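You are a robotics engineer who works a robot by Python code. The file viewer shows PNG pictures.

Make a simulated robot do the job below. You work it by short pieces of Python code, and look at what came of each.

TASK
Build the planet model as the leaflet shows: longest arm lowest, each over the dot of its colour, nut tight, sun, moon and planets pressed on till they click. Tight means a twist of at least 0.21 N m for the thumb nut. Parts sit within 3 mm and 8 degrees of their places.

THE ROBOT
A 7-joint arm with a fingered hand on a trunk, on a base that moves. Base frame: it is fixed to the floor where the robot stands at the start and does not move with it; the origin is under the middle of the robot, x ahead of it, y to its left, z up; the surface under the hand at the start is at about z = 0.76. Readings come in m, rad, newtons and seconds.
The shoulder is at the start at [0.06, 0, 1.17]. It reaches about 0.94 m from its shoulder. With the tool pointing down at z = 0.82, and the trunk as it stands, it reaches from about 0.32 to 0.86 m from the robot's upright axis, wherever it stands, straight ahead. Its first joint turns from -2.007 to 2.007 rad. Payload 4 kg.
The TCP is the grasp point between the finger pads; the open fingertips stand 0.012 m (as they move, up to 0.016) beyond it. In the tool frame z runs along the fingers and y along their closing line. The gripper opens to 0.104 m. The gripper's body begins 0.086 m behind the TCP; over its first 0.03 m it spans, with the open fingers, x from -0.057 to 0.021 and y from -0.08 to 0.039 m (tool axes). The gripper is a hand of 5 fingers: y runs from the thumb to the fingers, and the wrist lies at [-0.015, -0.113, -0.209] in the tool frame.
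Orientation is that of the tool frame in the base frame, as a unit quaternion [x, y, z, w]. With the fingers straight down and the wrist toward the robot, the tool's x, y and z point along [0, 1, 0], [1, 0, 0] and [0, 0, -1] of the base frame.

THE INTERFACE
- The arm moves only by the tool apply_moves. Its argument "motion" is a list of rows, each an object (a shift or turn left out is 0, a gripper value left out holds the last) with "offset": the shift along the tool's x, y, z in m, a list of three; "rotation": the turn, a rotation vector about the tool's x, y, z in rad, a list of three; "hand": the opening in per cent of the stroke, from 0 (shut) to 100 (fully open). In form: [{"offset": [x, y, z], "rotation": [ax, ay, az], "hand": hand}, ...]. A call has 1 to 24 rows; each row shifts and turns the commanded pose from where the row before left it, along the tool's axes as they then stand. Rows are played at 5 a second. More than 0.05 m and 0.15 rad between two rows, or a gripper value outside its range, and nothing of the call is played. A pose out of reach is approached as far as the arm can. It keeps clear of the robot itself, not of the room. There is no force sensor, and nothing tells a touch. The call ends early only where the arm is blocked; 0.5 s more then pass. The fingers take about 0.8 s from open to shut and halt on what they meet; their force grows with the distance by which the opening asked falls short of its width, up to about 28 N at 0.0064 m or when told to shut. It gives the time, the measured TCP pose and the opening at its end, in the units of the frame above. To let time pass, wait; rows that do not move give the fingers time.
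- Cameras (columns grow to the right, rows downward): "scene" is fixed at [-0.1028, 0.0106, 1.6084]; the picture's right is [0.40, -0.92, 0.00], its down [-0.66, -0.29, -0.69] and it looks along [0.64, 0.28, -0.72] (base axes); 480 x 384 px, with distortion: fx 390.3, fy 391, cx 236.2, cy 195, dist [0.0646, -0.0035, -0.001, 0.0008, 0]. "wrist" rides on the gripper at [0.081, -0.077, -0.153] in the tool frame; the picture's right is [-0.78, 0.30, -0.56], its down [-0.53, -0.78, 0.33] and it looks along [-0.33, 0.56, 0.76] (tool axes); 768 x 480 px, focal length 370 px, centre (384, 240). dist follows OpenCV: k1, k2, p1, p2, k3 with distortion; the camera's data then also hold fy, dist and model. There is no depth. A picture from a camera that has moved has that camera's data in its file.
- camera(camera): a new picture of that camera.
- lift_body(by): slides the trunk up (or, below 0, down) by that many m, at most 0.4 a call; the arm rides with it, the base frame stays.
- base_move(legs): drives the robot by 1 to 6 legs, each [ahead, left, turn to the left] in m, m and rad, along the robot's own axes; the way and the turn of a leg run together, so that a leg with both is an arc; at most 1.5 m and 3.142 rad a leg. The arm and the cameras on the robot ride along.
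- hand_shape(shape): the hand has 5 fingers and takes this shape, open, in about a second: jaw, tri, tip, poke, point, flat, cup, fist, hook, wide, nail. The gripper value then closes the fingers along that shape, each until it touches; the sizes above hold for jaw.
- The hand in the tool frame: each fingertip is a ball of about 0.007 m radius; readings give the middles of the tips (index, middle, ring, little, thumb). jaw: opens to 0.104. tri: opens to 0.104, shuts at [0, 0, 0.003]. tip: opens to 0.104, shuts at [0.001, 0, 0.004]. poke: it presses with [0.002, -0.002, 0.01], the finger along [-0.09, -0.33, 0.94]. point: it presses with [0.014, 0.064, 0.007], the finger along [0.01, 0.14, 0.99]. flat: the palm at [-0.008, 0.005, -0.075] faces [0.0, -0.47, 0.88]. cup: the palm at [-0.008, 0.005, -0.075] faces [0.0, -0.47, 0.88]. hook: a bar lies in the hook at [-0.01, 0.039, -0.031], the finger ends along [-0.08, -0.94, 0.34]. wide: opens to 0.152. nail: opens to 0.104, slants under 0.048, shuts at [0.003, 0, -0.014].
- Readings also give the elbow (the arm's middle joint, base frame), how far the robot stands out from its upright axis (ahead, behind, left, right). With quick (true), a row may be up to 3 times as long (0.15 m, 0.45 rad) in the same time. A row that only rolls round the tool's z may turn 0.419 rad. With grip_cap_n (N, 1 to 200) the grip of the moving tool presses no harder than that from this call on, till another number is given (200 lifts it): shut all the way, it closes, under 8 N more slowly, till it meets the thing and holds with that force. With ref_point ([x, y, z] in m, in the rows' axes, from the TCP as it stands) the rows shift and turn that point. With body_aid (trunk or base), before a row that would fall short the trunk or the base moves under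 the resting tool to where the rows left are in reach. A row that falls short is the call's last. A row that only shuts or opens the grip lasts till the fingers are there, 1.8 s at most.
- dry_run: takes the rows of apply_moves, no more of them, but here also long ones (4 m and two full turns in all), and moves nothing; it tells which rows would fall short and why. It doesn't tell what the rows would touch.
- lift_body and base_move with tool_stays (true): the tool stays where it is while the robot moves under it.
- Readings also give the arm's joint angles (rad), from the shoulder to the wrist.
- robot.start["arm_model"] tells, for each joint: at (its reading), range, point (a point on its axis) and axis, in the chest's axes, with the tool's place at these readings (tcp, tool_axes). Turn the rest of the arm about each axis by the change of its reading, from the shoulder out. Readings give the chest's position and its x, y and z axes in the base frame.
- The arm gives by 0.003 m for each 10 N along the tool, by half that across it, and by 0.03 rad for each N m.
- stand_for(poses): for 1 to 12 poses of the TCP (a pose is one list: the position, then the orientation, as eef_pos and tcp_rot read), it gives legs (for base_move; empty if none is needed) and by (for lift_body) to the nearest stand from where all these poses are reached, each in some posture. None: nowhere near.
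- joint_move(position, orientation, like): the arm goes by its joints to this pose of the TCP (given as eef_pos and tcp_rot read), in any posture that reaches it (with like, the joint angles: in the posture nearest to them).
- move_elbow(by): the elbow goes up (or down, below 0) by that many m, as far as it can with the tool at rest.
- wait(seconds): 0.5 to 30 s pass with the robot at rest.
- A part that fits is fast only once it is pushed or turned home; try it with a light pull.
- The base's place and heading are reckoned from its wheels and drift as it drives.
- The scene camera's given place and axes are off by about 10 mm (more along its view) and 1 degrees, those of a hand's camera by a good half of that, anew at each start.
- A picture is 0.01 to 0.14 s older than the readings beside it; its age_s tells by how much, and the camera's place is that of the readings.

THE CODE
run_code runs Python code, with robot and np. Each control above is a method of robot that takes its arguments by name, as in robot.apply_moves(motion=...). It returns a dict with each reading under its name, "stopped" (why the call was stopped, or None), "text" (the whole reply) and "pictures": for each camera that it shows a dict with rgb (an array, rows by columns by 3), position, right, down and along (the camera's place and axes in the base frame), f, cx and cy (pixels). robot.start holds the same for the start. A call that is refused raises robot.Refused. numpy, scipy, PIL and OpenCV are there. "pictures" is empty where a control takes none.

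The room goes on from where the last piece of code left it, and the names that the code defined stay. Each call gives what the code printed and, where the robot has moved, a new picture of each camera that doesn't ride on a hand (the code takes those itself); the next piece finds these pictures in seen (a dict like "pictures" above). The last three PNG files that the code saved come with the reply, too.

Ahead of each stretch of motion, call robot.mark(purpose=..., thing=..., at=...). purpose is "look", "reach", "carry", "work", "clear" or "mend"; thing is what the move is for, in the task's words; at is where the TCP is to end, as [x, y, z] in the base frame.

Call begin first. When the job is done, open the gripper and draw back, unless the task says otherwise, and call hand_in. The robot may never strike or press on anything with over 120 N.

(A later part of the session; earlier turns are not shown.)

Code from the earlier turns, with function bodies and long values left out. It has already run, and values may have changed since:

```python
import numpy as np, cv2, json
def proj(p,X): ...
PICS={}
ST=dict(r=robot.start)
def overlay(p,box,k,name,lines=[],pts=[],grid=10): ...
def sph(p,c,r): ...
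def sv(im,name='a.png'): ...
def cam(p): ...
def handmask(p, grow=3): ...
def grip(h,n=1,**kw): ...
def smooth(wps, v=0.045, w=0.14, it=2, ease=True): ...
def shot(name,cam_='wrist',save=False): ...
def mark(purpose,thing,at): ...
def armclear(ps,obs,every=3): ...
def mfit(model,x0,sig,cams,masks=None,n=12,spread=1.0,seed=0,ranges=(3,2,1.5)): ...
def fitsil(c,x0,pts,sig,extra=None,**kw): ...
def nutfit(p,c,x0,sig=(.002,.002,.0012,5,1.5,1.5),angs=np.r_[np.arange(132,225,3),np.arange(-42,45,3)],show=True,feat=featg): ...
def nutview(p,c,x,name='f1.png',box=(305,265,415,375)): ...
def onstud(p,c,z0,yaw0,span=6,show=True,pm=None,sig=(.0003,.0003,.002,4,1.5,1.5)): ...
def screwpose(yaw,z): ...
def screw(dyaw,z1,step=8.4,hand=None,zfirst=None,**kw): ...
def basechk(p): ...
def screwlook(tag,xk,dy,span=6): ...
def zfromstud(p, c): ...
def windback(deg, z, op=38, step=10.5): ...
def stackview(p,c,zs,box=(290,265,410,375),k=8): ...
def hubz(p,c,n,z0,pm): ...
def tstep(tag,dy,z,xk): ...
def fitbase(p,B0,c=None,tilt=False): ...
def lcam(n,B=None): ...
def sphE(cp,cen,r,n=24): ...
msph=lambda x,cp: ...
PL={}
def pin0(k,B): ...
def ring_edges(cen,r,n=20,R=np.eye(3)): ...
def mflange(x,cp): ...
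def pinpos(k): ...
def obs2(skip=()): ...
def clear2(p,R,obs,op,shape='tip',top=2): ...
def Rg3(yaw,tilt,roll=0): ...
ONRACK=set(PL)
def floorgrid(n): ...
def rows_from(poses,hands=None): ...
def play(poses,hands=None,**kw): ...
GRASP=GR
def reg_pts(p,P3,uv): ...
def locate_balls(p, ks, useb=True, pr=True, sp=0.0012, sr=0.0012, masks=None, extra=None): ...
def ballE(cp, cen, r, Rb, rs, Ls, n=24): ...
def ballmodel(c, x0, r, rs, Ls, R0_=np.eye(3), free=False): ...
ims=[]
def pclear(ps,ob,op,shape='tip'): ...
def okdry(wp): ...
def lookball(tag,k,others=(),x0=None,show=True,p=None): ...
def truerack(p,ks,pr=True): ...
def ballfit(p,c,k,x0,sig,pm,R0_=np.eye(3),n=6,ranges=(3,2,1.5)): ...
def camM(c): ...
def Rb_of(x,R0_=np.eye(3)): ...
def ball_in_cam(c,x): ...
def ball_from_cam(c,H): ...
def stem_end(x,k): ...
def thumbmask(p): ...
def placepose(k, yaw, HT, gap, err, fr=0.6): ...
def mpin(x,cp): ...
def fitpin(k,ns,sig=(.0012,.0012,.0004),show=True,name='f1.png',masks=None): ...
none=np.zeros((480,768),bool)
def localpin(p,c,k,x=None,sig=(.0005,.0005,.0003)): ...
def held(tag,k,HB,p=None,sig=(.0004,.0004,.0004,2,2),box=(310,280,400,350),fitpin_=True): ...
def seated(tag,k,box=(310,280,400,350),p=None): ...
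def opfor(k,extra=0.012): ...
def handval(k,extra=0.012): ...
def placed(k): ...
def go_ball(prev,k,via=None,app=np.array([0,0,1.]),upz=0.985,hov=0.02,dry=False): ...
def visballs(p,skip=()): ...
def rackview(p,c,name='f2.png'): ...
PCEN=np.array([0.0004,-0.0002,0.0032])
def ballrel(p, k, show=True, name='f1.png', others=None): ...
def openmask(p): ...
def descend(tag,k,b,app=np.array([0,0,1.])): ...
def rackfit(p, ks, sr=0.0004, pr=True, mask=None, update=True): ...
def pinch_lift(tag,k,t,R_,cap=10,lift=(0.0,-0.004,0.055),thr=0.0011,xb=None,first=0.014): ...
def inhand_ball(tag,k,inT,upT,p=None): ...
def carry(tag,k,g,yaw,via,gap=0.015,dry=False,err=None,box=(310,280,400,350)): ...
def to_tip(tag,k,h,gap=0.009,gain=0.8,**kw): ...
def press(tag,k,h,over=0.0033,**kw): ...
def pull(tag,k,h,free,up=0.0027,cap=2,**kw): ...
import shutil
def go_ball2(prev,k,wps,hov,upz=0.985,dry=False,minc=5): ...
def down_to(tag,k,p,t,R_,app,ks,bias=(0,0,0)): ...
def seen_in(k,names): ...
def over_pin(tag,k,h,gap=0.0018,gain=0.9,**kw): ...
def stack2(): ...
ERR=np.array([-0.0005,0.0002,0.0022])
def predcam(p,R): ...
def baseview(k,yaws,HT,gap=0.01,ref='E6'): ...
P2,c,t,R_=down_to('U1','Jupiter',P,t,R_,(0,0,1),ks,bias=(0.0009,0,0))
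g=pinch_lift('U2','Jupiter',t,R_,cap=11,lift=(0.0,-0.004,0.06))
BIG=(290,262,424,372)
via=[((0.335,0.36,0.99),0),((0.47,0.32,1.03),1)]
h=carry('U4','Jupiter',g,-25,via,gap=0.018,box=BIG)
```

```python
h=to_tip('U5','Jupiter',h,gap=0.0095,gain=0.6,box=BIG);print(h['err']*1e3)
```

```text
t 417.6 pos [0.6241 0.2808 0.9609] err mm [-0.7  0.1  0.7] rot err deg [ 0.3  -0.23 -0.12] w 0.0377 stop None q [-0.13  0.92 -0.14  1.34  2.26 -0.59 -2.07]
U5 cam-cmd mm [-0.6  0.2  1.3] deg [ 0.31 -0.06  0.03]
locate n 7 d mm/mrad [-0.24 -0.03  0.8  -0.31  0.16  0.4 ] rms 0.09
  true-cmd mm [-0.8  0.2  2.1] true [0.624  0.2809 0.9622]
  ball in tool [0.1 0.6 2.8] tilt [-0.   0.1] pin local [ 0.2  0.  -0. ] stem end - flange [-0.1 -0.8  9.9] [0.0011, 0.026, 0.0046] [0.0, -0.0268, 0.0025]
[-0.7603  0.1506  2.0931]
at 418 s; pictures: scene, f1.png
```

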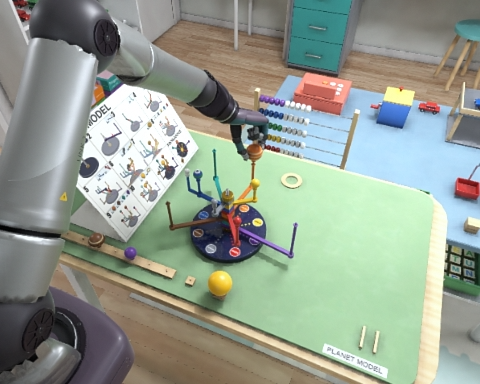

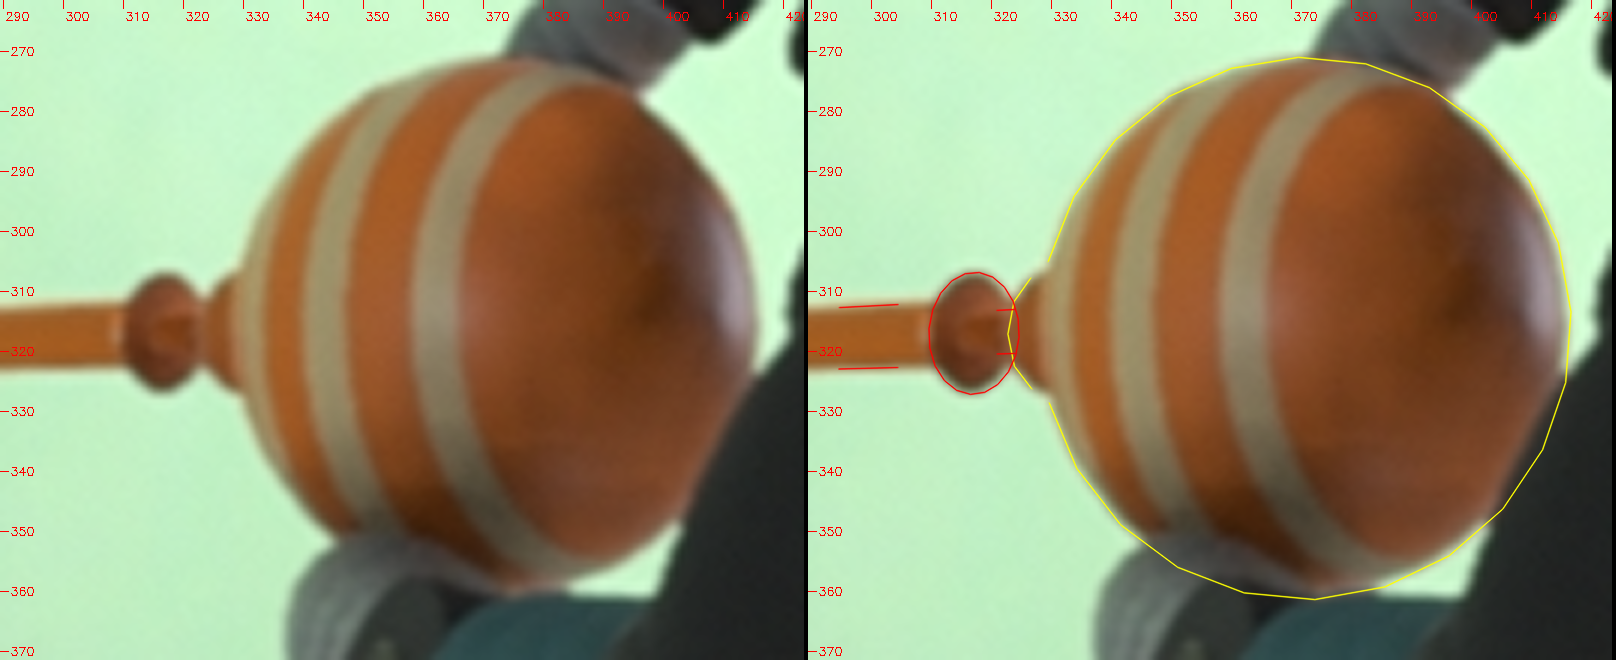

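```python
PL['Jupiter'][3]=0.0218
h=over_pin('U6','Jupiter',h,gain=0.4,box=BIG);print(h['err']*1e3)
```

```text
t 418.8 pos [0.6241 0.2811 0.9544] err mm [-0.7  0.1  2.3] rot err deg [ 0.32 -0.05 -0.09] w 0.0378 stop None q [-0.13  0.94 -0.15  1.33  2.25 -0.58 -2.06]
U6 cam-cmd mm [ 0.9 -1.2  2.1] deg [ 0.33 -0.02  0.01]
locate n 7 d mm/mrad [-1.12  0.85  0.47 -0.13  0.35  0.51] rms 0.1
  true-cmd mm [-0.1 -0.3  2.5] true [0.6247 0.2807 0.9546]
  ball in tool [0.4 0.5 2.8] tilt [1.6 0.7] pin local [ 0.1 -0.   0. ] stem end - flange [0.3 0.3 2.3] [0.0011, 0.026, 0.0046] [0.0006, -0.0268, 0.0032]
[-0.1479 -0.319   2.5497]
at 419 s; pictures: scene, f1.png
```

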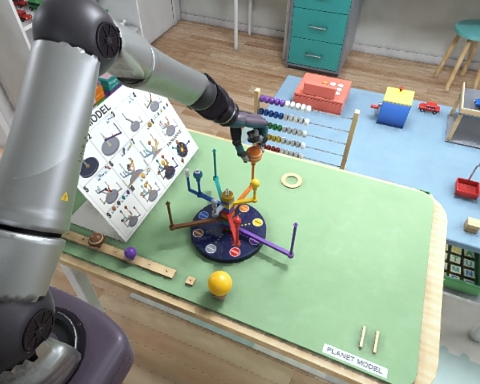

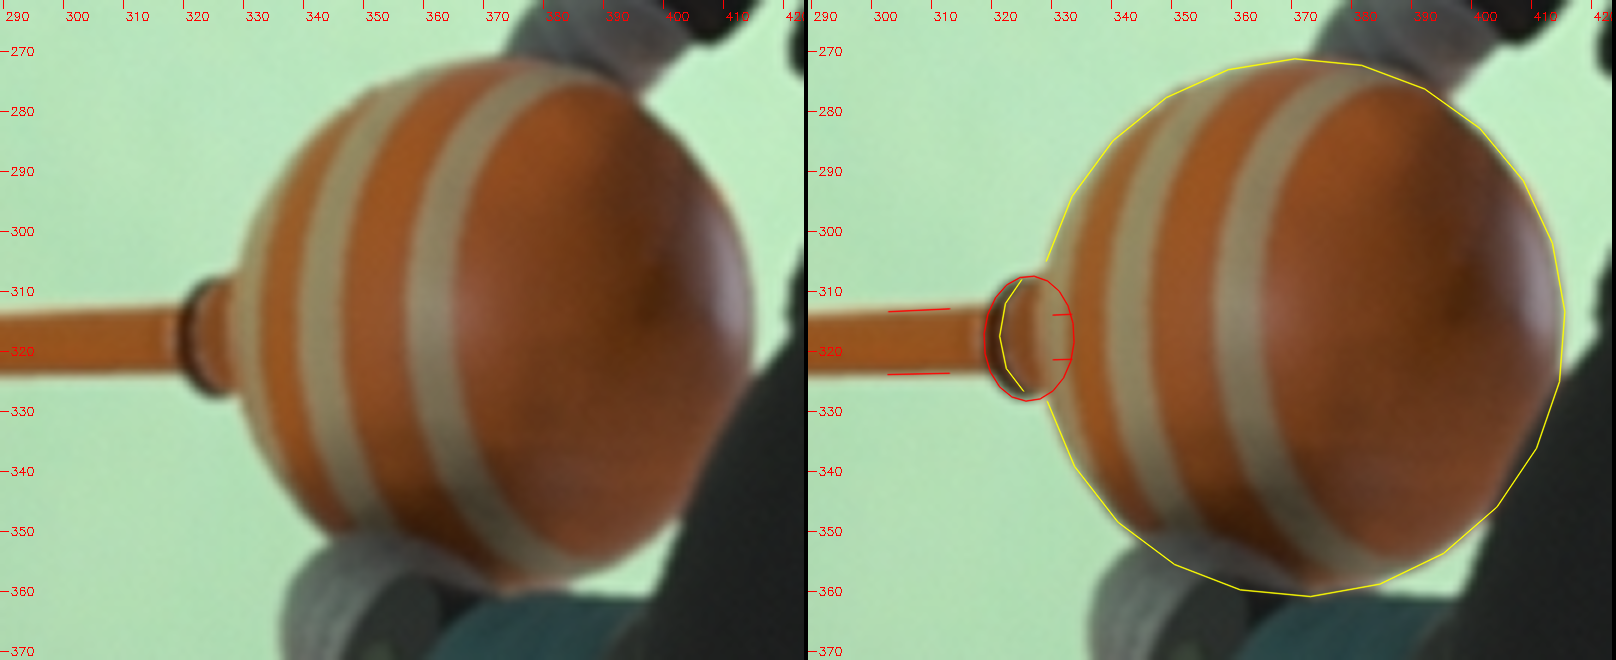

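```python
h=press('U7','Jupiter',h,over=0.0035,box=BIG);shutil.copy('f1.png','f2.png');print(h['err']*1e3)
```

```text
t 419.8 pos [0.625  0.2803 0.9511] err mm [ 0.3 -0.5  4.8] rot err deg [ 0.23 -0.11 -0.07] w 0.0372 stop None q [-0.13  0.95 -0.15  1.33  2.25 -0.58 -2.05]
U7 cam-cmd mm [ 0.6 -0.5  6.1] deg [ 0.12 -0.07 -0.03]
locate n 6 d mm/mrad [-0.64  1.14 -1.37  0.44  0.17  0.74] rms 0.09
  true-cmd mm [0.1 0.7 4.7] true [0.6248 0.2815 0.951 ]
  ball in tool [-0.   0.1  2.3] tilt [ 2.7 -0.6] pin local [0.3 0.  0. ] stem end - flange [ 0.5  1.6 -0.7] [0.0011, 0.026, 0.0046] [0.0009, -0.0285, 0.003]
[0.0978 0.6579 4.6723]
at 420 s; pictures: scene, f1.png, f2.png
```

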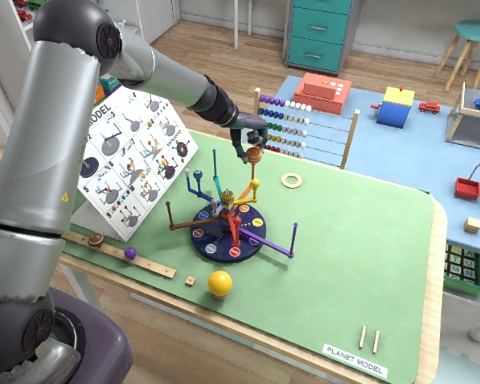

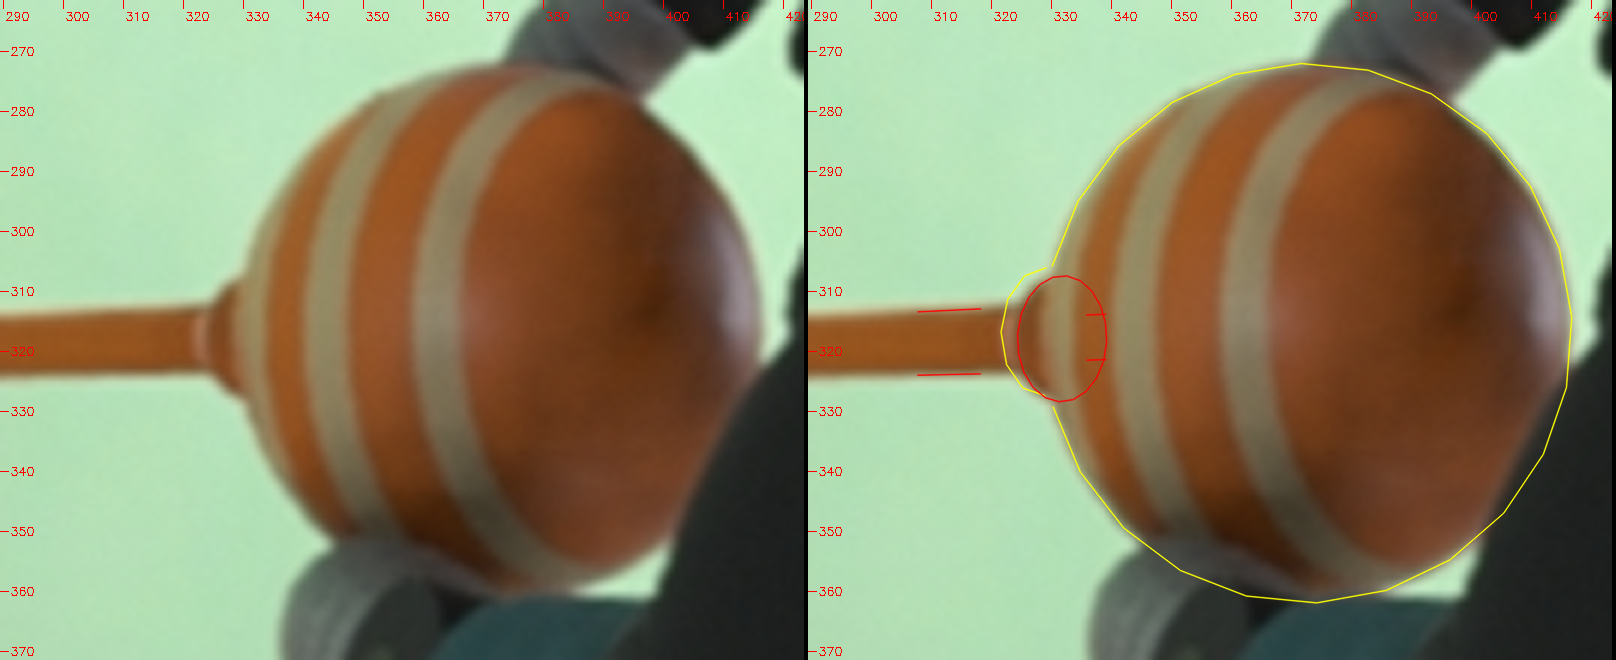

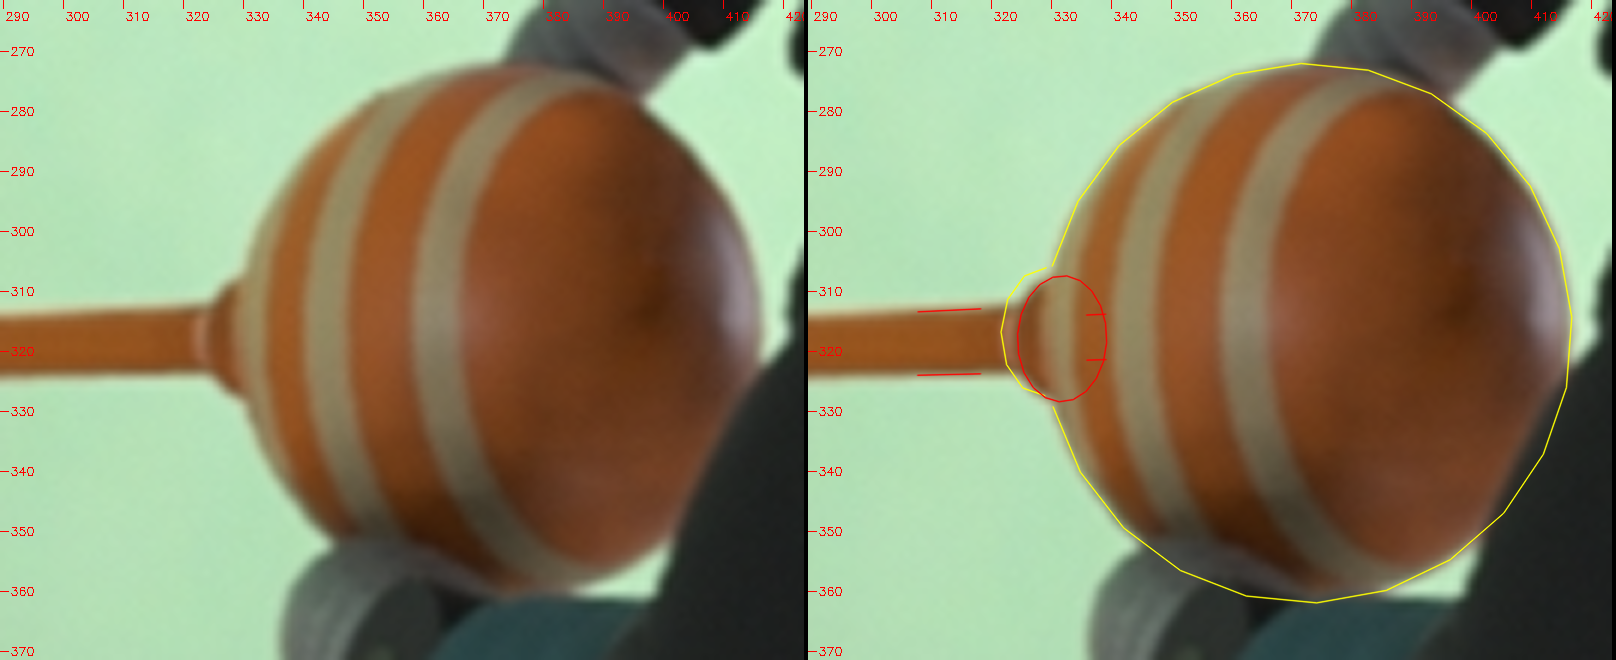

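```python
xs=pull('U8','Jupiter',h,0.0022,up=0.004,box=BIG);stack2()
```

```text
t 420.9 pos [0.6242 0.2796 0.9549] err mm [-0.5 -1.2  2.1] rot err deg [ 0.31 -0.2   0.04] w 0.0383 stop None q [-0.13  0.93 -0.14  1.34  2.25 -0.58 -2.05]
U8 cam-cmd mm [-0.8 -0.5  0.6] deg [ 0.28 -0.07 -0.03]
locate n 7 d mm/mrad [-0.25  0.13  1.21 -0.23  0.22  1.67] rms 0.1
  true-cmd mm [-0.8 -0.4  1.9] true [0.6239 0.2805 0.9546]
  gap mm -0.2 ball in tool [1.9 0.2 5. ] [-0.0001, 0.027, 0.003] [0.0009, -0.0285, 0.003]
at 421 s; pictures: scene, f1.png
```

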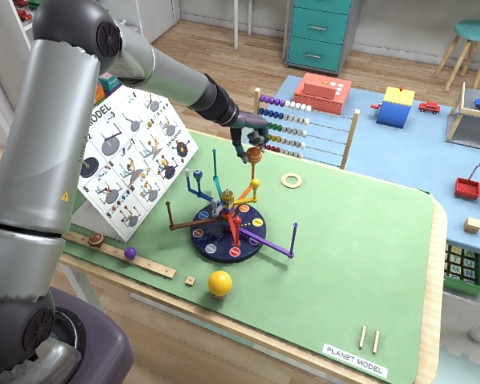

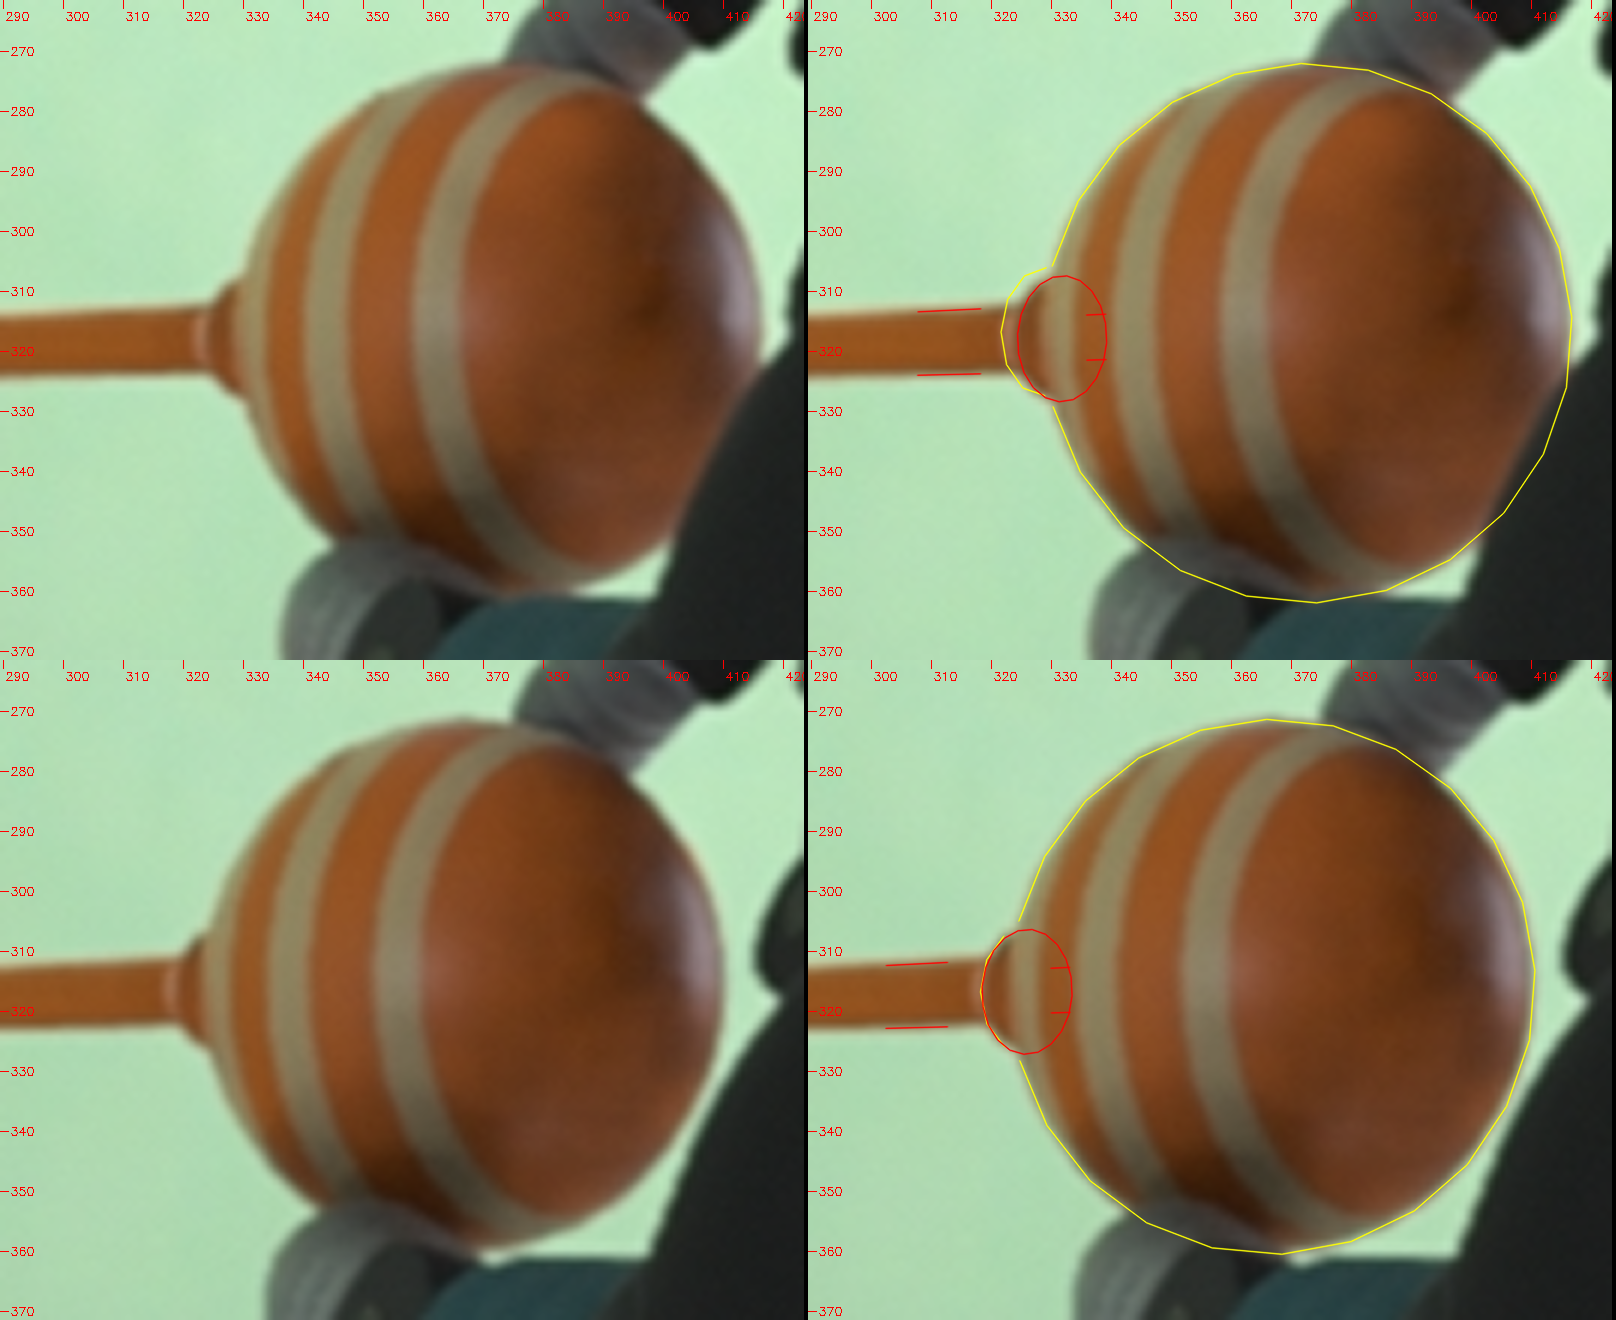

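```python
k='Saturn';print(PL[k]);rows=[];nm=[]
for n,p in PICS.items():
    if p['r']['time']<300: continue
    c_=cam(p);d=(PL[k][:3]-c_['position'])@c_['along']
    if d<0.05 or d>0.33: continue
    u=proj(c_,PL[k][:3])
    if 30<u[0]<738 and 30<u[1]<450 and not handmask(p,0)[int(u[1]),int(u[0])]: nm.append((n,round(d,3),u.round()))
print(nm)
ims=[]
for n,d,u in nm[:8]:
    c_=cam(PICS[n]);w=int(0.034*370/d);u=np.clip(u.astype(int),[w,w],[768-w,480-w]);im=overlay(c_,(u[0]-w,u[1]-w,u[0]+w,u[1]+w),6,None,[sph(c_,PL[k][:3],PL[k][3])],grid=0);ims.append(cv2.resize(im,(450,450)))
while len(ims)%4: ims.append(ims[0]*0)
sv(np.vstack([np.hstack(ims[i:i+4]) for i in range(0,len(ims),4)]),'f1.png')
```

```text
[0.3227 0.588  0.8039 0.0179]
Traceback (most recent call last):
  File "code222", line 3, in <module>
    if p['r']['time']<300: continue
       ~^^^^^
KeyError: 'r'
at 421 s; pictures: none, as the robot has not moved
```

```python
k='Saturn';rows=[];nm=[]
for n,p in PICS.items():
    if 'r' not in p or p['r']['time']<300: continue
    c_=cam(p);d=(PL[k][:3]-c_['position'])@c_['along']
    if d<0.05 or d>0.33: continue
    u=proj(c_,PL[k][:3])
    if 30<u[0]<738 and 30<u[1]<450 and not handmask(p,0)[int(u[1]),int(u[0])]: nm.append((n,round(d,3),u.round()))
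print(nm)
ims=[]
for n,d,u in nm[:8]:
    c_=cam(PICS[n]);w=int(0.034*370/d);u=np.clip(u.astype(int),[w,w],[768-w,480-w]);im=overlay(c_,(u[0]-w,u[1]-w,u[0]+w,u[1]+w),6,None,[sph(c_,PL[k][:3],PL[k][3])],grid=0);ims.append(cv2.resize(np.array(im),(450,450)))
while len(ims)%4: ims.append(ims[0]*0)
sv(np.vstack([np.hstack(ims[i:i+4]) for i in range(0,len(ims),4)]),'f1.png')
```

```text
[('E1', np.float64(0.11), array([47., 72.])), ('Q1', np.float64(0.16), array([262., 319.])), ('Q2', np.float64(0.146), array([297., 301.])), ('Q3', np.float64(0.179), array([227., 326.])), ('V3', np.float64(0.272), array([380., 321.])), ('R2', np.float64(0.289), array([404., 330.]))]
at 421 s; pictures: f1.png
```

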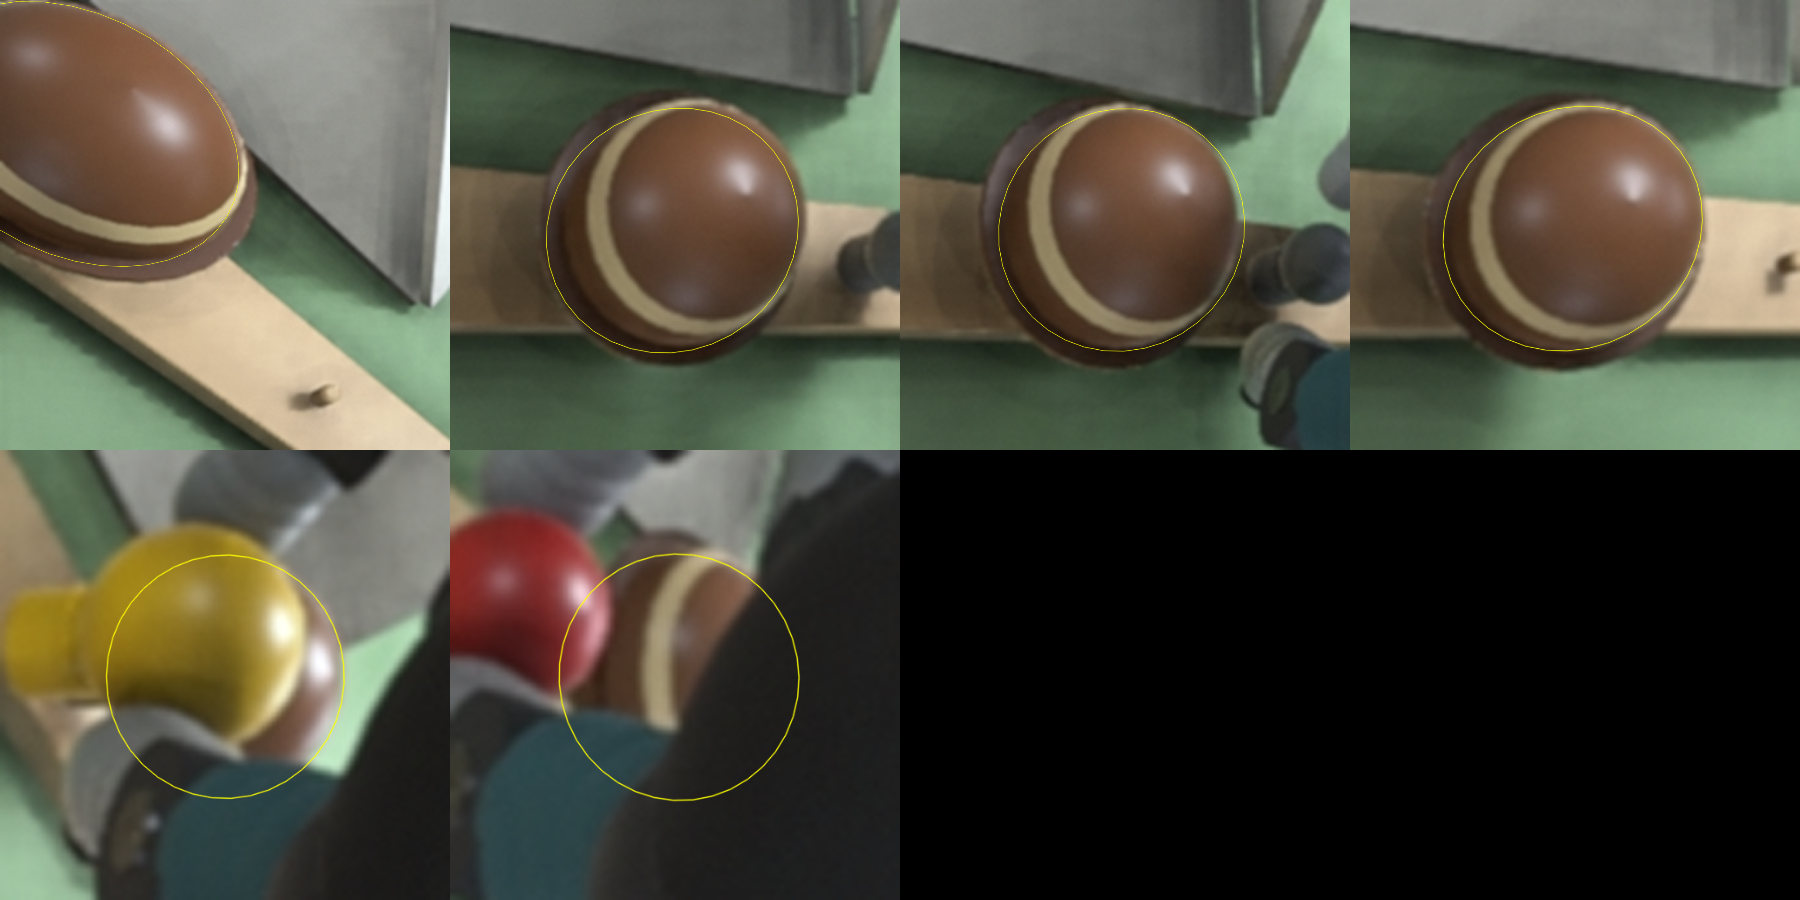

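```python
nm=[]
for n,p in PICS.items():
    if 'r' not in p: continue
    try: c_=cam(p)
    except Exception as e: continue
    if p['rgb'].shape[1]!=768: continue
    v=PL[k][:3]-c_['position'];d=v@c_['along']
    if d<0.05 or np.linalg.norm(v)>0.55: continue
    u=proj(c_,PL[k][:3])
    if 20<u[0]<748 and 20<u[1]<460 and not handmask(p,0)[int(u[1]),int(u[0])]: nm.append((n,round(float(np.linalg.norm(v)),3),u.round(),round(float(np.degrees(np.arcsin(-v[2]/np.linalg.norm(v)))))))
print(nm)
```

```text
[('E1', 0.157, array([47., 72.]), 62), ('F6', 0.497, array([233.,  66.]), 40), ('F7', 0.479, array([223.,  37.]), 38), ('G3', 0.504, array([244.,  74.]), 40), ('G4', 0.494, array([242.,  66.]), 37), ('G5a', 0.474, array([240.,  36.]), 34), ('H2b', 0.296, array([34., 36.]), 42), ('I3', 0.492, array([229.,  52.]), 41), ('I4', 0.475, array([230.,  23.]), 38), ('I5b', 0.462, array([243.,  24.]), 34), ('I5c', 0.461, array([242.,  22.]), 33), ('N14_0', 0.511, array([452., 124.]), 31), ('N16_0', 0.507, array([431., 105.]), 32), ('N18_0', 0.509, array([440., 114.]), 32), ('Q1', 0.172, array([262., 319.]), 61), ('Q2', 0.151, array([297., 301.]), 56), ('Q3', 0.199, array([227., 326.]), 66), ('V3', 0.279, array([380., 321.]), 26), ('E2', 0.139, array([63., 25.]), 57), ('R2', 0.298, array([404., 330.]), 33)]
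at 421 s; pictures: none, as the robot has not moved
```

```python
CS={}
def vis_of(p,cands):
    c=cam(p);hm=handmask(p,0);out=[]
    for k in cands:
        if (PL[k][:3]-c['position'])@c['along']<0.05: continue
        u=proj(c,PL[k][:3])
        if 5<u[0]<763 and 5<u[1]<475 and not hm[int(u[1]),int(u[0])]: out.append(k)
    return out
for n,cands in [('Q1',['Mercury','Neptune','Earth','Jupiter','Venus','Mars','Uranus']),('Q2',['Mercury','Neptune','Earth','Jupiter','Venus','Mars','Uranus']),('Q3',['Neptune','Earth','Jupiter','Venus','Mars','Uranus']),('E1',['Neptune','Earth','Jupiter','Mars','Uranus']),('R2',['Neptune','Jupiter','Uranus'])]:
    ks_=vis_of(PICS[n],cands);print(n,ks_);CS[n]=rackfit(PICS[n],ks_,sr=0.0002,update=False)[0]
def vis_arc(cen,rho,z,r,cp,n=24,tol=0.0):
    # edges of a level circle (radius rho, z above the centre) that a ball of radius r does not hide
    E=ring_edges(np.array(cen)+[0,0,z],rho,n);out=[]
    for i,e in enumerate(E):
        m_=e.mean(0);d=m_-cp;L=np.linalg.norm(d);d=d/L;s=(cen-cp)@d;q=np.linalg.norm(cp+s*d-cen)
        if s>L+0.003 or q>r+0.0006: out.append(i)
    return out
def satmodel(x0):
    sel={}
    def m(x,cp):
        key=tuple(np.round(cp,4));cen=x[:3];r=x[3]
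        def parts(x): 
            cen=x[:3];r=x[3];rr=lambda z:np.sqrt((r+0.0002)**2-z*z)
            return [sphE(cp,cen,r,24),ring_edges(cen+[0,0,x[5]],x[4],24),ring_edges(cen+[0,0,x[6]],rr(x[6]),24),ring_edges(cen+[0,0,x[7]],rr(x[7]),24)]
        if key not in sel:
            P0=parts(x0);c0=x0[:3];r0=x0[3];rr=lambda z:np.sqrt(r0**2-z*z)
            sel[key]=[[i for i,e in enumerate(P0[0]) if e.mean(0)[2]>c0[2]+x0[5]+0.003],vis_arc(c0,x0[4],x0[5],r0,cp),vis_arc(c0,rr(x0[6]),x0[6],r0,cp),vis_arc(c0,rr(x0[7]),x0[7],r0,cp)]
        return [P_[i] for P_,s in zip(parts(x),sel[key]) for i in s]
    return m
x0=np.array([0.3227,0.588,0.8045,0.0185,0.0215,-0.002,0.0085,0.005])
ns=['Q1','Q2','Q3','E1'];cs=[CS[n] for n in ns];m=satmodel(x0)
xS=mfit(m,x0,[.001,.001,.002,.0007,.001,.002,.002,.002],cs,masks=[none]*4,n=10,ranges=(5,3,2,1.5));print((xS*1e3).round(2))
ims=[]
for n in ns+['R2']:
    c_=CS[n];d=(xS[:3]-c_['position'])@c_['along'];u=proj(c_,xS[:3]);w=int(0.03*370/d);u=np.clip(u.astype(int),[w,w],[768-w,480-w]);im=overlay(c_,(u[0]-w,u[1]-w,u[0]+w,u[1]+w),6,None,m(xS,c_['position']),grid=0);ims.append(cv2.resize(np.array(im),(600,600)))
ims.append(ims[0]*0)
sv(np.vstack([np.hstack(ims[i:i+3]) for i in (0,3)]),'f1.png')
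```

```text
Q1 ['Mercury', 'Venus']
rackfit d [-1.4  1.5  0.2 -0.3  0.1  3.6] radii {'Mercury': np.float64(7.75), 'Venus': np.float64(11.55)} true-cmd [0.2 0.5 3.9]
Q2 ['Mercury', 'Venus']
rackfit d [-1.2  0.1  1.9 -0.9  0.   4.2] radii {'Mercury': np.float64(7.8), 'Venus': np.float64(11.58)} true-cmd [-0.   0.6  3.9]
Q3 ['Venus']
rackfit d [-0.3  0.5  0.   0.   0.1 -0. ] radii {'Venus': np.float64(11.54)} true-cmd [-0.3  0.5  2.7]
E1 ['Neptune', 'Earth']
rackfit d [-0.4  0.  -0.3 -0.4  0.1  0.6] radii {'Neptune': np.float64(14.65), 'Earth': np.float64(11.72)} true-cmd [0.5 1.4 0.5]
R2 ['Jupiter', 'Uranus']
rackfit d [-1.4  0.4  0.1 -0.4  0.2  1.5] radii {'Jupiter': np.float64(21.79), 'Uranus': np.float64(15.84)} true-cmd [-0.9  1.3  2.5]
scores [578, 577, 550, 549, 549]
fit [ 0.3228  0.5879  0.8035  0.0183  0.021  -0.0009  0.0061  0.0061] sd [0.     0.     0.0001 0.     0.     0.0001 0.0001 0.0001] med 0.22 835
[322.78 587.91 803.47  18.33  21.03  -0.89   6.13   6.13]
at 421 s; pictures: f1.png
```

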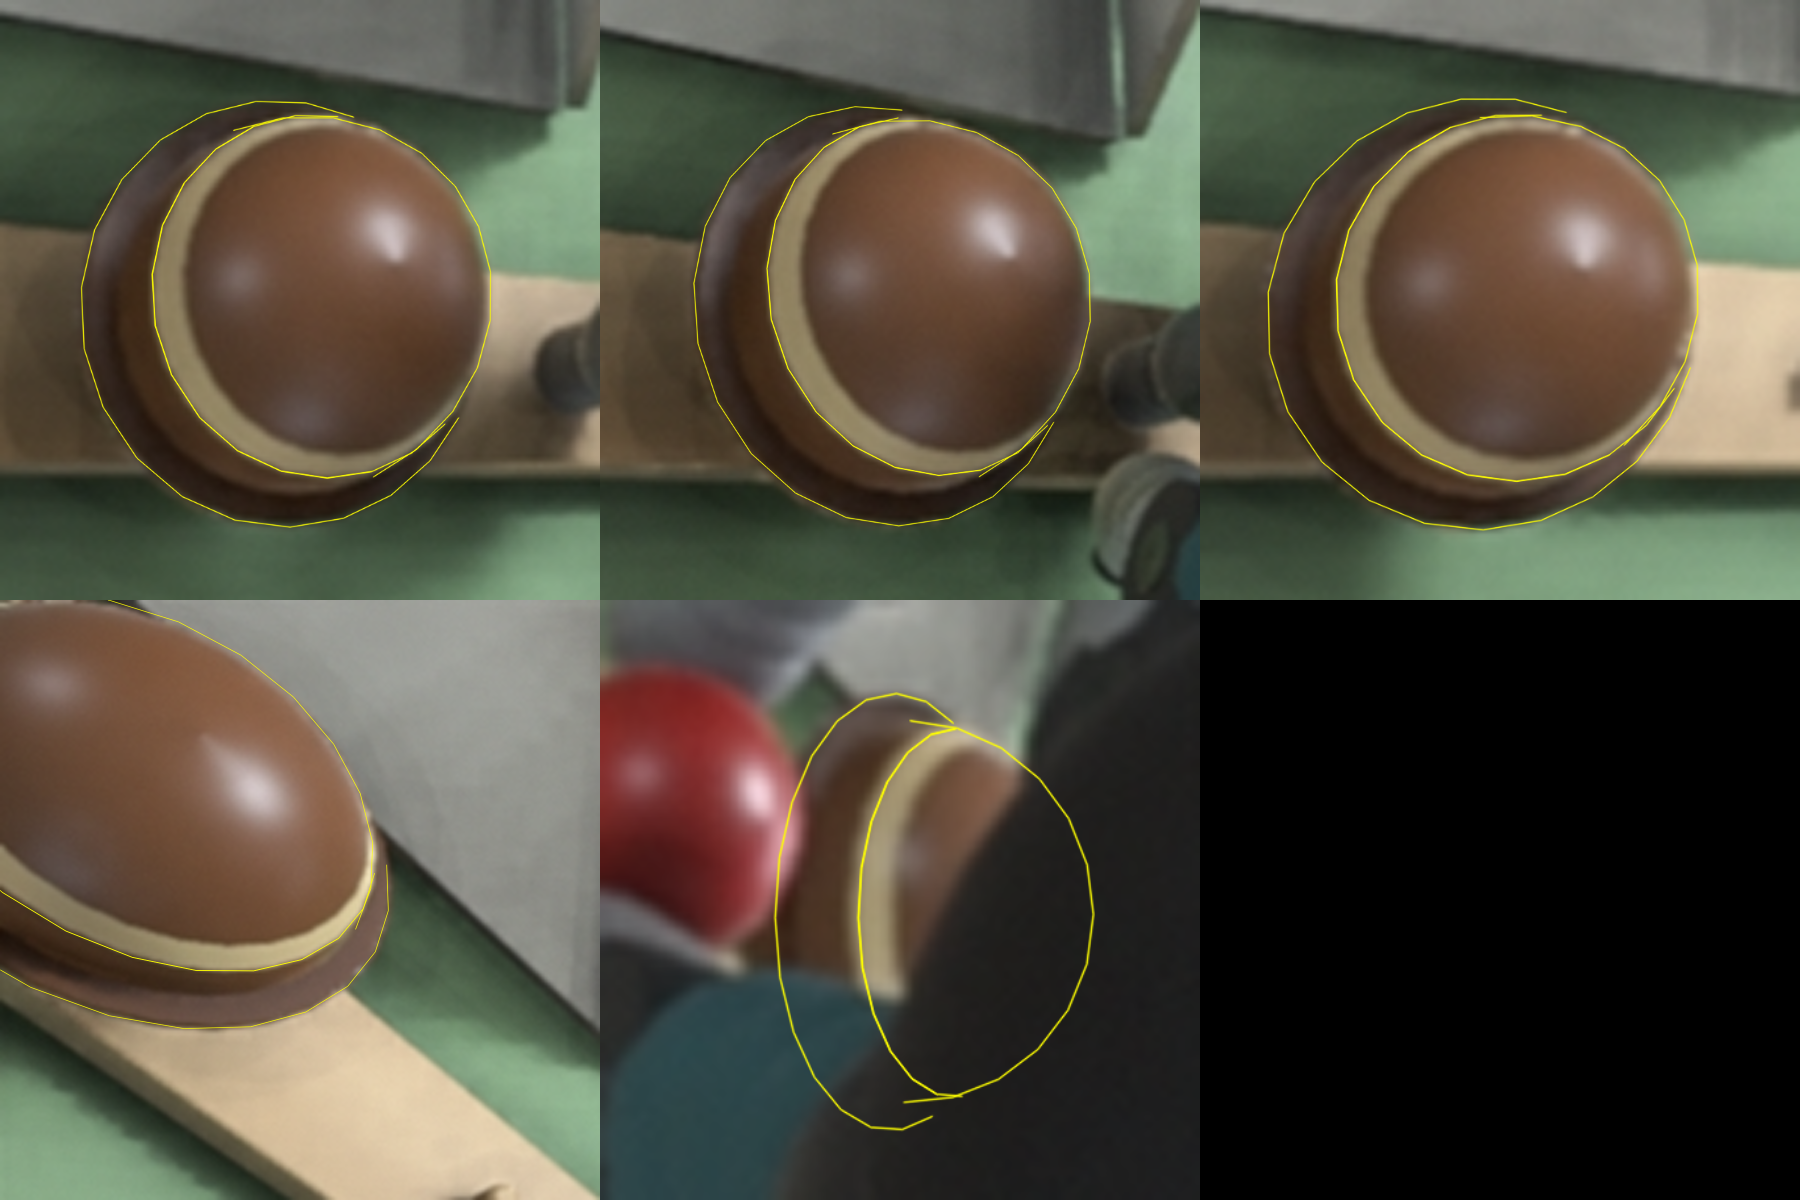

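```python
PL['Saturn'][:]=[0.3228,0.5879,0.8039,0.018]
UP=np.array([0,0,0.0056])
ob=obs2();ob.pop('Saturn');ob.pop('strip');ob.pop('Jupiter',None)
res=[]
for yaw in (30,40,50,60,70,80,90):
    for tilt in (-25,-32,-40,-48):
        Rg=Rg3(yaw,tilt,0);pg=PL['Saturn'][:3]+UP-Rg@PCEN
        cl=[clear2(pg+[0,0,dz],Rg,ob,0.05 if dz<0.02 else 0.05,top=1)[0] for dz in (0,0.014,0.03)]
        ps=smooth([(np.r_[ST['p'][:2],1.03],None),((0.36,0.45,1.02),Rg),(pg+[-0.01,0,0.06],Rg),(pg,Rg)])
        a=armclear(ps,ob)
        print(yaw,tilt,cl,a[0][0],a[2],a[3])
```

```text
30 -25 [(-2, 'body', 'leaf'), (-3, 'curl', 'leaf'), (-3, 'curl', 'leaf')] (124, 'leaf', 15) 0.27 [-0.62  1.04  0.27  2.1   0.9  -0.92 -0.89]
30 -32 [(-1, 'body', 'leaf'), (-1, 'curl', 'leaf'), (-1, 'curl', 'leaf')] (129, 'leaf', 15) 0.27 [-0.76  1.06  0.2   2.05  1.04 -0.96 -0.96]
30 -40 [(-2, 'curl', 'leaf'), (-1, 'curl', 'leaf'), (0, 'curl', 'leaf')] (138, 'leaf', 15) 0.28 [-0.89  1.11  0.15  2.    1.19 -1.01 -1.06]
30 -48 [(3, 'curl', 'leaf'), (-1, 'curl', 'leaf'), (-2, 'curl', 'leaf')] (147, 'leaf', 15) 0.3 [-0.98  1.16  0.11  1.93  1.32 -1.09 -1.17]
40 -25 [(-3, 'curl', 'leaf'), (-3, 'curl', 'leaf'), (-2, 'curl', 'leaf')] (132, 'leaf', 16) 0.27 [-0.43  1.08  0.41  2.15  0.67 -1.   -1.02]
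40 -32 [(-3, 'curl', 'leaf'), (-3, 'curl', 'leaf'), (0, 'curl', 'leaf')] (138, 'leaf', 16) 0.25 [-0.61  1.09  0.3   2.12  0.8  -1.03 -1.01]
40 -40 [(1, 'curl', 'leaf'), (-1, 'curl', 'leaf'), (-2, 'curl', 'leaf')] (146, 'leaf', 16) 0.23 [-0.77  1.12  0.22  2.07  0.94 -1.1  -1.06]
40 -48 [(8, 'curl', 'leaf'), (4, 'curl', 'leaf'), (-2, 'curl', 'leaf')] (154, 'leaf', 16) 0.23 [-0.89  1.17  0.17  2.02  1.06 -1.17 -1.12]
50 -25 [(-3, 'curl', 'leaf'), (-2, 'curl', 'leaf'), (-2, 'curl', 'leaf')] (137, 'leaf', 17) 0.23 [-0.19  1.16  0.56  2.19  0.47 -1.04 -1.24]
50 -32 [(-1, 'curl', 'leaf'), (-2, 'curl', 'leaf'), (-1, 'curl', 'leaf')] (145, 'leaf', 17) 0.2 [-0.42  1.13  0.41  2.17  0.56 -1.1  -1.15]
50 -40 [(6, 'curl', 'leaf'), (0, 'curl', 'leaf'), (-3, 'curl', 'leaf')] (152, 'leaf', 17) 0.19 [-0.62  1.15  0.31  2.14  0.68 -1.18 -1.12]
50 -48 [(13, 'curl', 'leaf'), (8, 'curl', 'leaf'), (3, 'curl', 'leaf')] (158, 'leaf', 17) 0.19 [-0.77  1.19  0.24  2.1   0.8  -1.26 -1.14]
60 -25 [(-2, 'curl', 'leaf'), (-2, 'curl', 'leaf'), (-3, 'curl', 'leaf')] (141, 'leaf', 18) 0.23 [ 0.05  1.27  0.7   2.21  0.31 -1.01 -1.52]
60 -32 [(3, 'curl', 'leaf'), (0, 'curl', 'leaf'), (-1, 'curl', 'leaf')] (150, 'leaf', 18) 0.18 [-0.18  1.2   0.54  2.21  0.34 -1.12 -1.36]
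60 -40 [(9, 'curl', 'leaf'), (6, 'curl', 'leaf'), (2, 'curl', 'leaf')] (158, 'leaf', 18) 0.13 [-0.42  1.19  0.39  2.2   0.42 -1.24 -1.26]
60 -48 [(17, 'curl', 'leaf'), (14, 'curl', 'leaf'), (9, 'curl', 'leaf')] (161, 'leaf', 19) 0.11 [-0.6   1.23  0.31  2.17  0.53 -1.35 -1.23]
70 -25 [(0, 'curl', 'leaf'), (-2, 'curl', 'leaf'), (-2, 'curl', 'leaf')] (144, 'leaf', 19) 0.25 [ 0.25  1.37  0.8   2.21  0.22 -0.9  -1.82]
70 -32 [(5, 'curl', 'leaf'), (2, 'curl', 'leaf'), (0, 'curl', 'leaf')] (153, 'leaf', 19) 0.21 [ 0.09  1.32  0.68  2.23  0.16 -1.06 -1.68]
70 -40 [(13, 'curl', 'leaf'), (10, 'curl', 'leaf'), (7, 'curl', 'leaf')] (164, 'leaf', 20) 0.14 [-0.2   1.25  0.48  2.23  0.17 -1.22 -1.46]
70 -48 [(21, 'curl', 'leaf'), (18, 'curl', 'leaf'), (15, 'curl', 'leaf')] (168, 'leaf', 20) 0.11 [-0.41  1.27  0.36  2.22  0.25 -1.38 -1.38]
80 -25 [(0, 'curl', 'leaf'), (-1, 'curl', 'leaf'), (-2, 'curl', 'leaf')] (144, 'leaf', 21) 0.29 [ 0.38  1.42  0.84  2.2   0.18 -0.73 -2.06]
80 -32 [(7, 'curl', 'leaf'), (5, 'curl', 'leaf'), (4, 'curl', 'leaf')] (154, 'leaf', 21) 0.22 [ 0.26  1.38  0.74  2.23  0.03 -0.9  -1.89]
80 -40 [(15, 'curl', 'leaf'), (14, 'curl', 'leaf'), (12, 'curl', 'leaf')] (161, 'Neptune', 21) 0.15 [ 0.06  1.33  0.59  2.25 -0.05 -1.11 -1.72]
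80 -48 [(24, 'curl', 'leaf'), (22, 'curl', 'leaf'), (21, 'curl', 'leaf')] (162, 'Neptune', 21) 0.1 [-0.18  1.32  0.42  2.25 -0.04 -1.33 -1.58]
90 -25 [(1, 'curl', 'leaf'), (1, 'curl', 'leaf'), (1, 'curl', 'leaf')] (138, 'Saturn_rod', 22) 0.02 [-1.3   1.4  -0.84  2.18  2.59  1.32 -2.98]
90 -32 [(8, 'curl', 'leaf'), (8, 'curl', 'leaf'), (8, 'curl', 'leaf')] (151, 'Neptune', 22) 0.26 [ 0.41  1.43  0.8   2.22 -0.01 -0.69 -2.13]
90 -40 [(16, 'curl', 'leaf'), (16, 'curl', 'leaf'), (16, 'curl', 'leaf')] (151, 'Neptune', 22) 0.2 [ 0.31  1.43  0.69  2.24 -0.19 -0.9  -2.  ]
90 -48 [(24, 'thumb', 'leaf'), (24, 'thumb', 'leaf'), (25, 'curl', 'leaf')] (150, 'Neptune', 22) 0.16 [ 0.06  1.37  0.49  2.25 -0.29 -1.16 -1.79]
at 421 s; pictures: none, as the robot has not moved
```

```python
GRASP['Saturn']=(75,-43,0)
def go_wp(prev,k,wp,pg,hov,dry=False,minc=5,at=3):
    placed(prev);Rg=wp[-1][1];ps=smooth(wp);op=max(opfor(k),opfor(prev));ob=obs2();cl=pclear([(a+ERR,b) for a,b in ps[1:]],ob,op);ob.pop(k);ob.pop('strip')
    print(len(ps),cl,armclear(ps+[(pg,Rg)],ob,every=1),'down',[clear2(pg+ERR+np.array(hov)*f,Rg,ob,opfor(k),top=1) for f in (1,.5,0)],'lift',clear2(pg+ERR+[0,0,0.012],Rg,ob,opfor(k)-0.016,top=1))
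    okdry(wp+[(pg,Rg)])
    if dry: return
    assert cl[0][0]>=minc
    mark('clear',prev,wp[0][0]);grip(handval(prev))
    mark('reach',k,pg);hands=[None]*len(ps);hands[min(at,len(ps)-1)]=handval(k);play(ps,hands)
Rg=Rg3(*GRASP['Saturn']);pg=PL['Saturn'][:3]+UP-Rg@PCEN-ERR;hov=np.array([-0.012,-0.003,0.032])
wpS=[(np.r_[ST['p'][:2],1.005],None),(np.array([0.45,0.40,1.03]),Rg3(25,-26,0)),(np.array([0.325,0.48,0.945]),Rg3(58,-36,0)),(pg+[-0.025,-0.025,0.062],Rg),(pg+hov,Rg)]
go_wp('Jupiter','Saturn',wpS,pg,hov,dry=True)
c_=predcam(pg+hov,Rg);print({k_:proj(c_,PL[k_][:3]).round() for k_ in ['Saturn','Uranus','Neptune']},c_['position'])
```

```text
16 [(21, 'index', 'Saturn', 14), (27, 'curl', 'leaf', 13), (28, 'index', 'Jupiter_on', 0)] ([(165, 'Neptune', 16), (165, 'Neptune', 16)], 'joint margin', np.float64(0.12), array([-0.38,  1.21,  0.29,  2.24,  0.09, -1.24, -1.3 ])) down [[(23, 'curl', 'leaf')], [(20, 'curl', 'leaf')], [(17, 'curl', 'leaf')]] lift [(15, 'curl', 'leaf')]
{'Saturn': array([329., 298.]), 'Uranus': array([387.,  94.]), 'Neptune': array([264., 496.])} [0.1316 0.5533 0.8986]
at 421 s; pictures: scene
```

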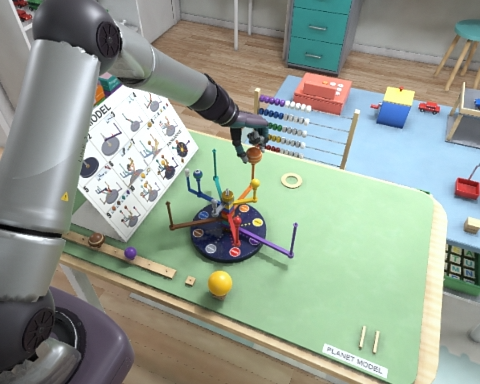

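```python
go_wp('Jupiter','Saturn',wpS,pg,hov)
P=shot('S0');ks=visballs(P);print(ks);c=cam(P)
sv(overlay(c,(0,0,640,480),2,None,[sph(c,PL[k][:3],PL[k][3]) for k in ONRACK if (PL[k][:3]-c['position'])@c['along']>0.05],grid=20),'f2.png')
```

```text
16 [(21, 'index', 'Saturn', 14), (27, 'curl', 'leaf', 13), (28, 'index', 'Jupiter_on', 0)] ([(165, 'Neptune', 16), (165, 'Neptune', 16)], 'joint margin', np.float64(0.12), array([-0.38,  1.21,  0.29,  2.24,  0.09, -1.24, -1.3 ])) down [[(23, 'curl', 'leaf')], [(20, 'curl', 'leaf')], [(17, 'curl', 'leaf')]] lift [(15, 'curl', 'leaf')]
t 422.4 pos [0.6244 0.2806 0.9553] err mm [-0.4 -0.2  2.5] rot err deg [ 0.29 -0.21 -0.06] w 0.0548 stop None q [-0.13  0.93 -0.14  1.33  2.25 -0.58 -2.06]
t 426.2 pos [0.3068 0.5852 0.845 ] err mm [-2.7 -0.2  3.1] rot err deg [-0.19 -0.02 -0.06] w 0.0458 stop None q [-0.44  1.07  0.27  2.35  0.15 -1.22 -1.25]
S0 cam-cmd mm [-2.2 -0.2  2.2] deg [-0.3   0.04  0.06]
['Uranus']
at 426 s; pictures: scene, f2.png
```

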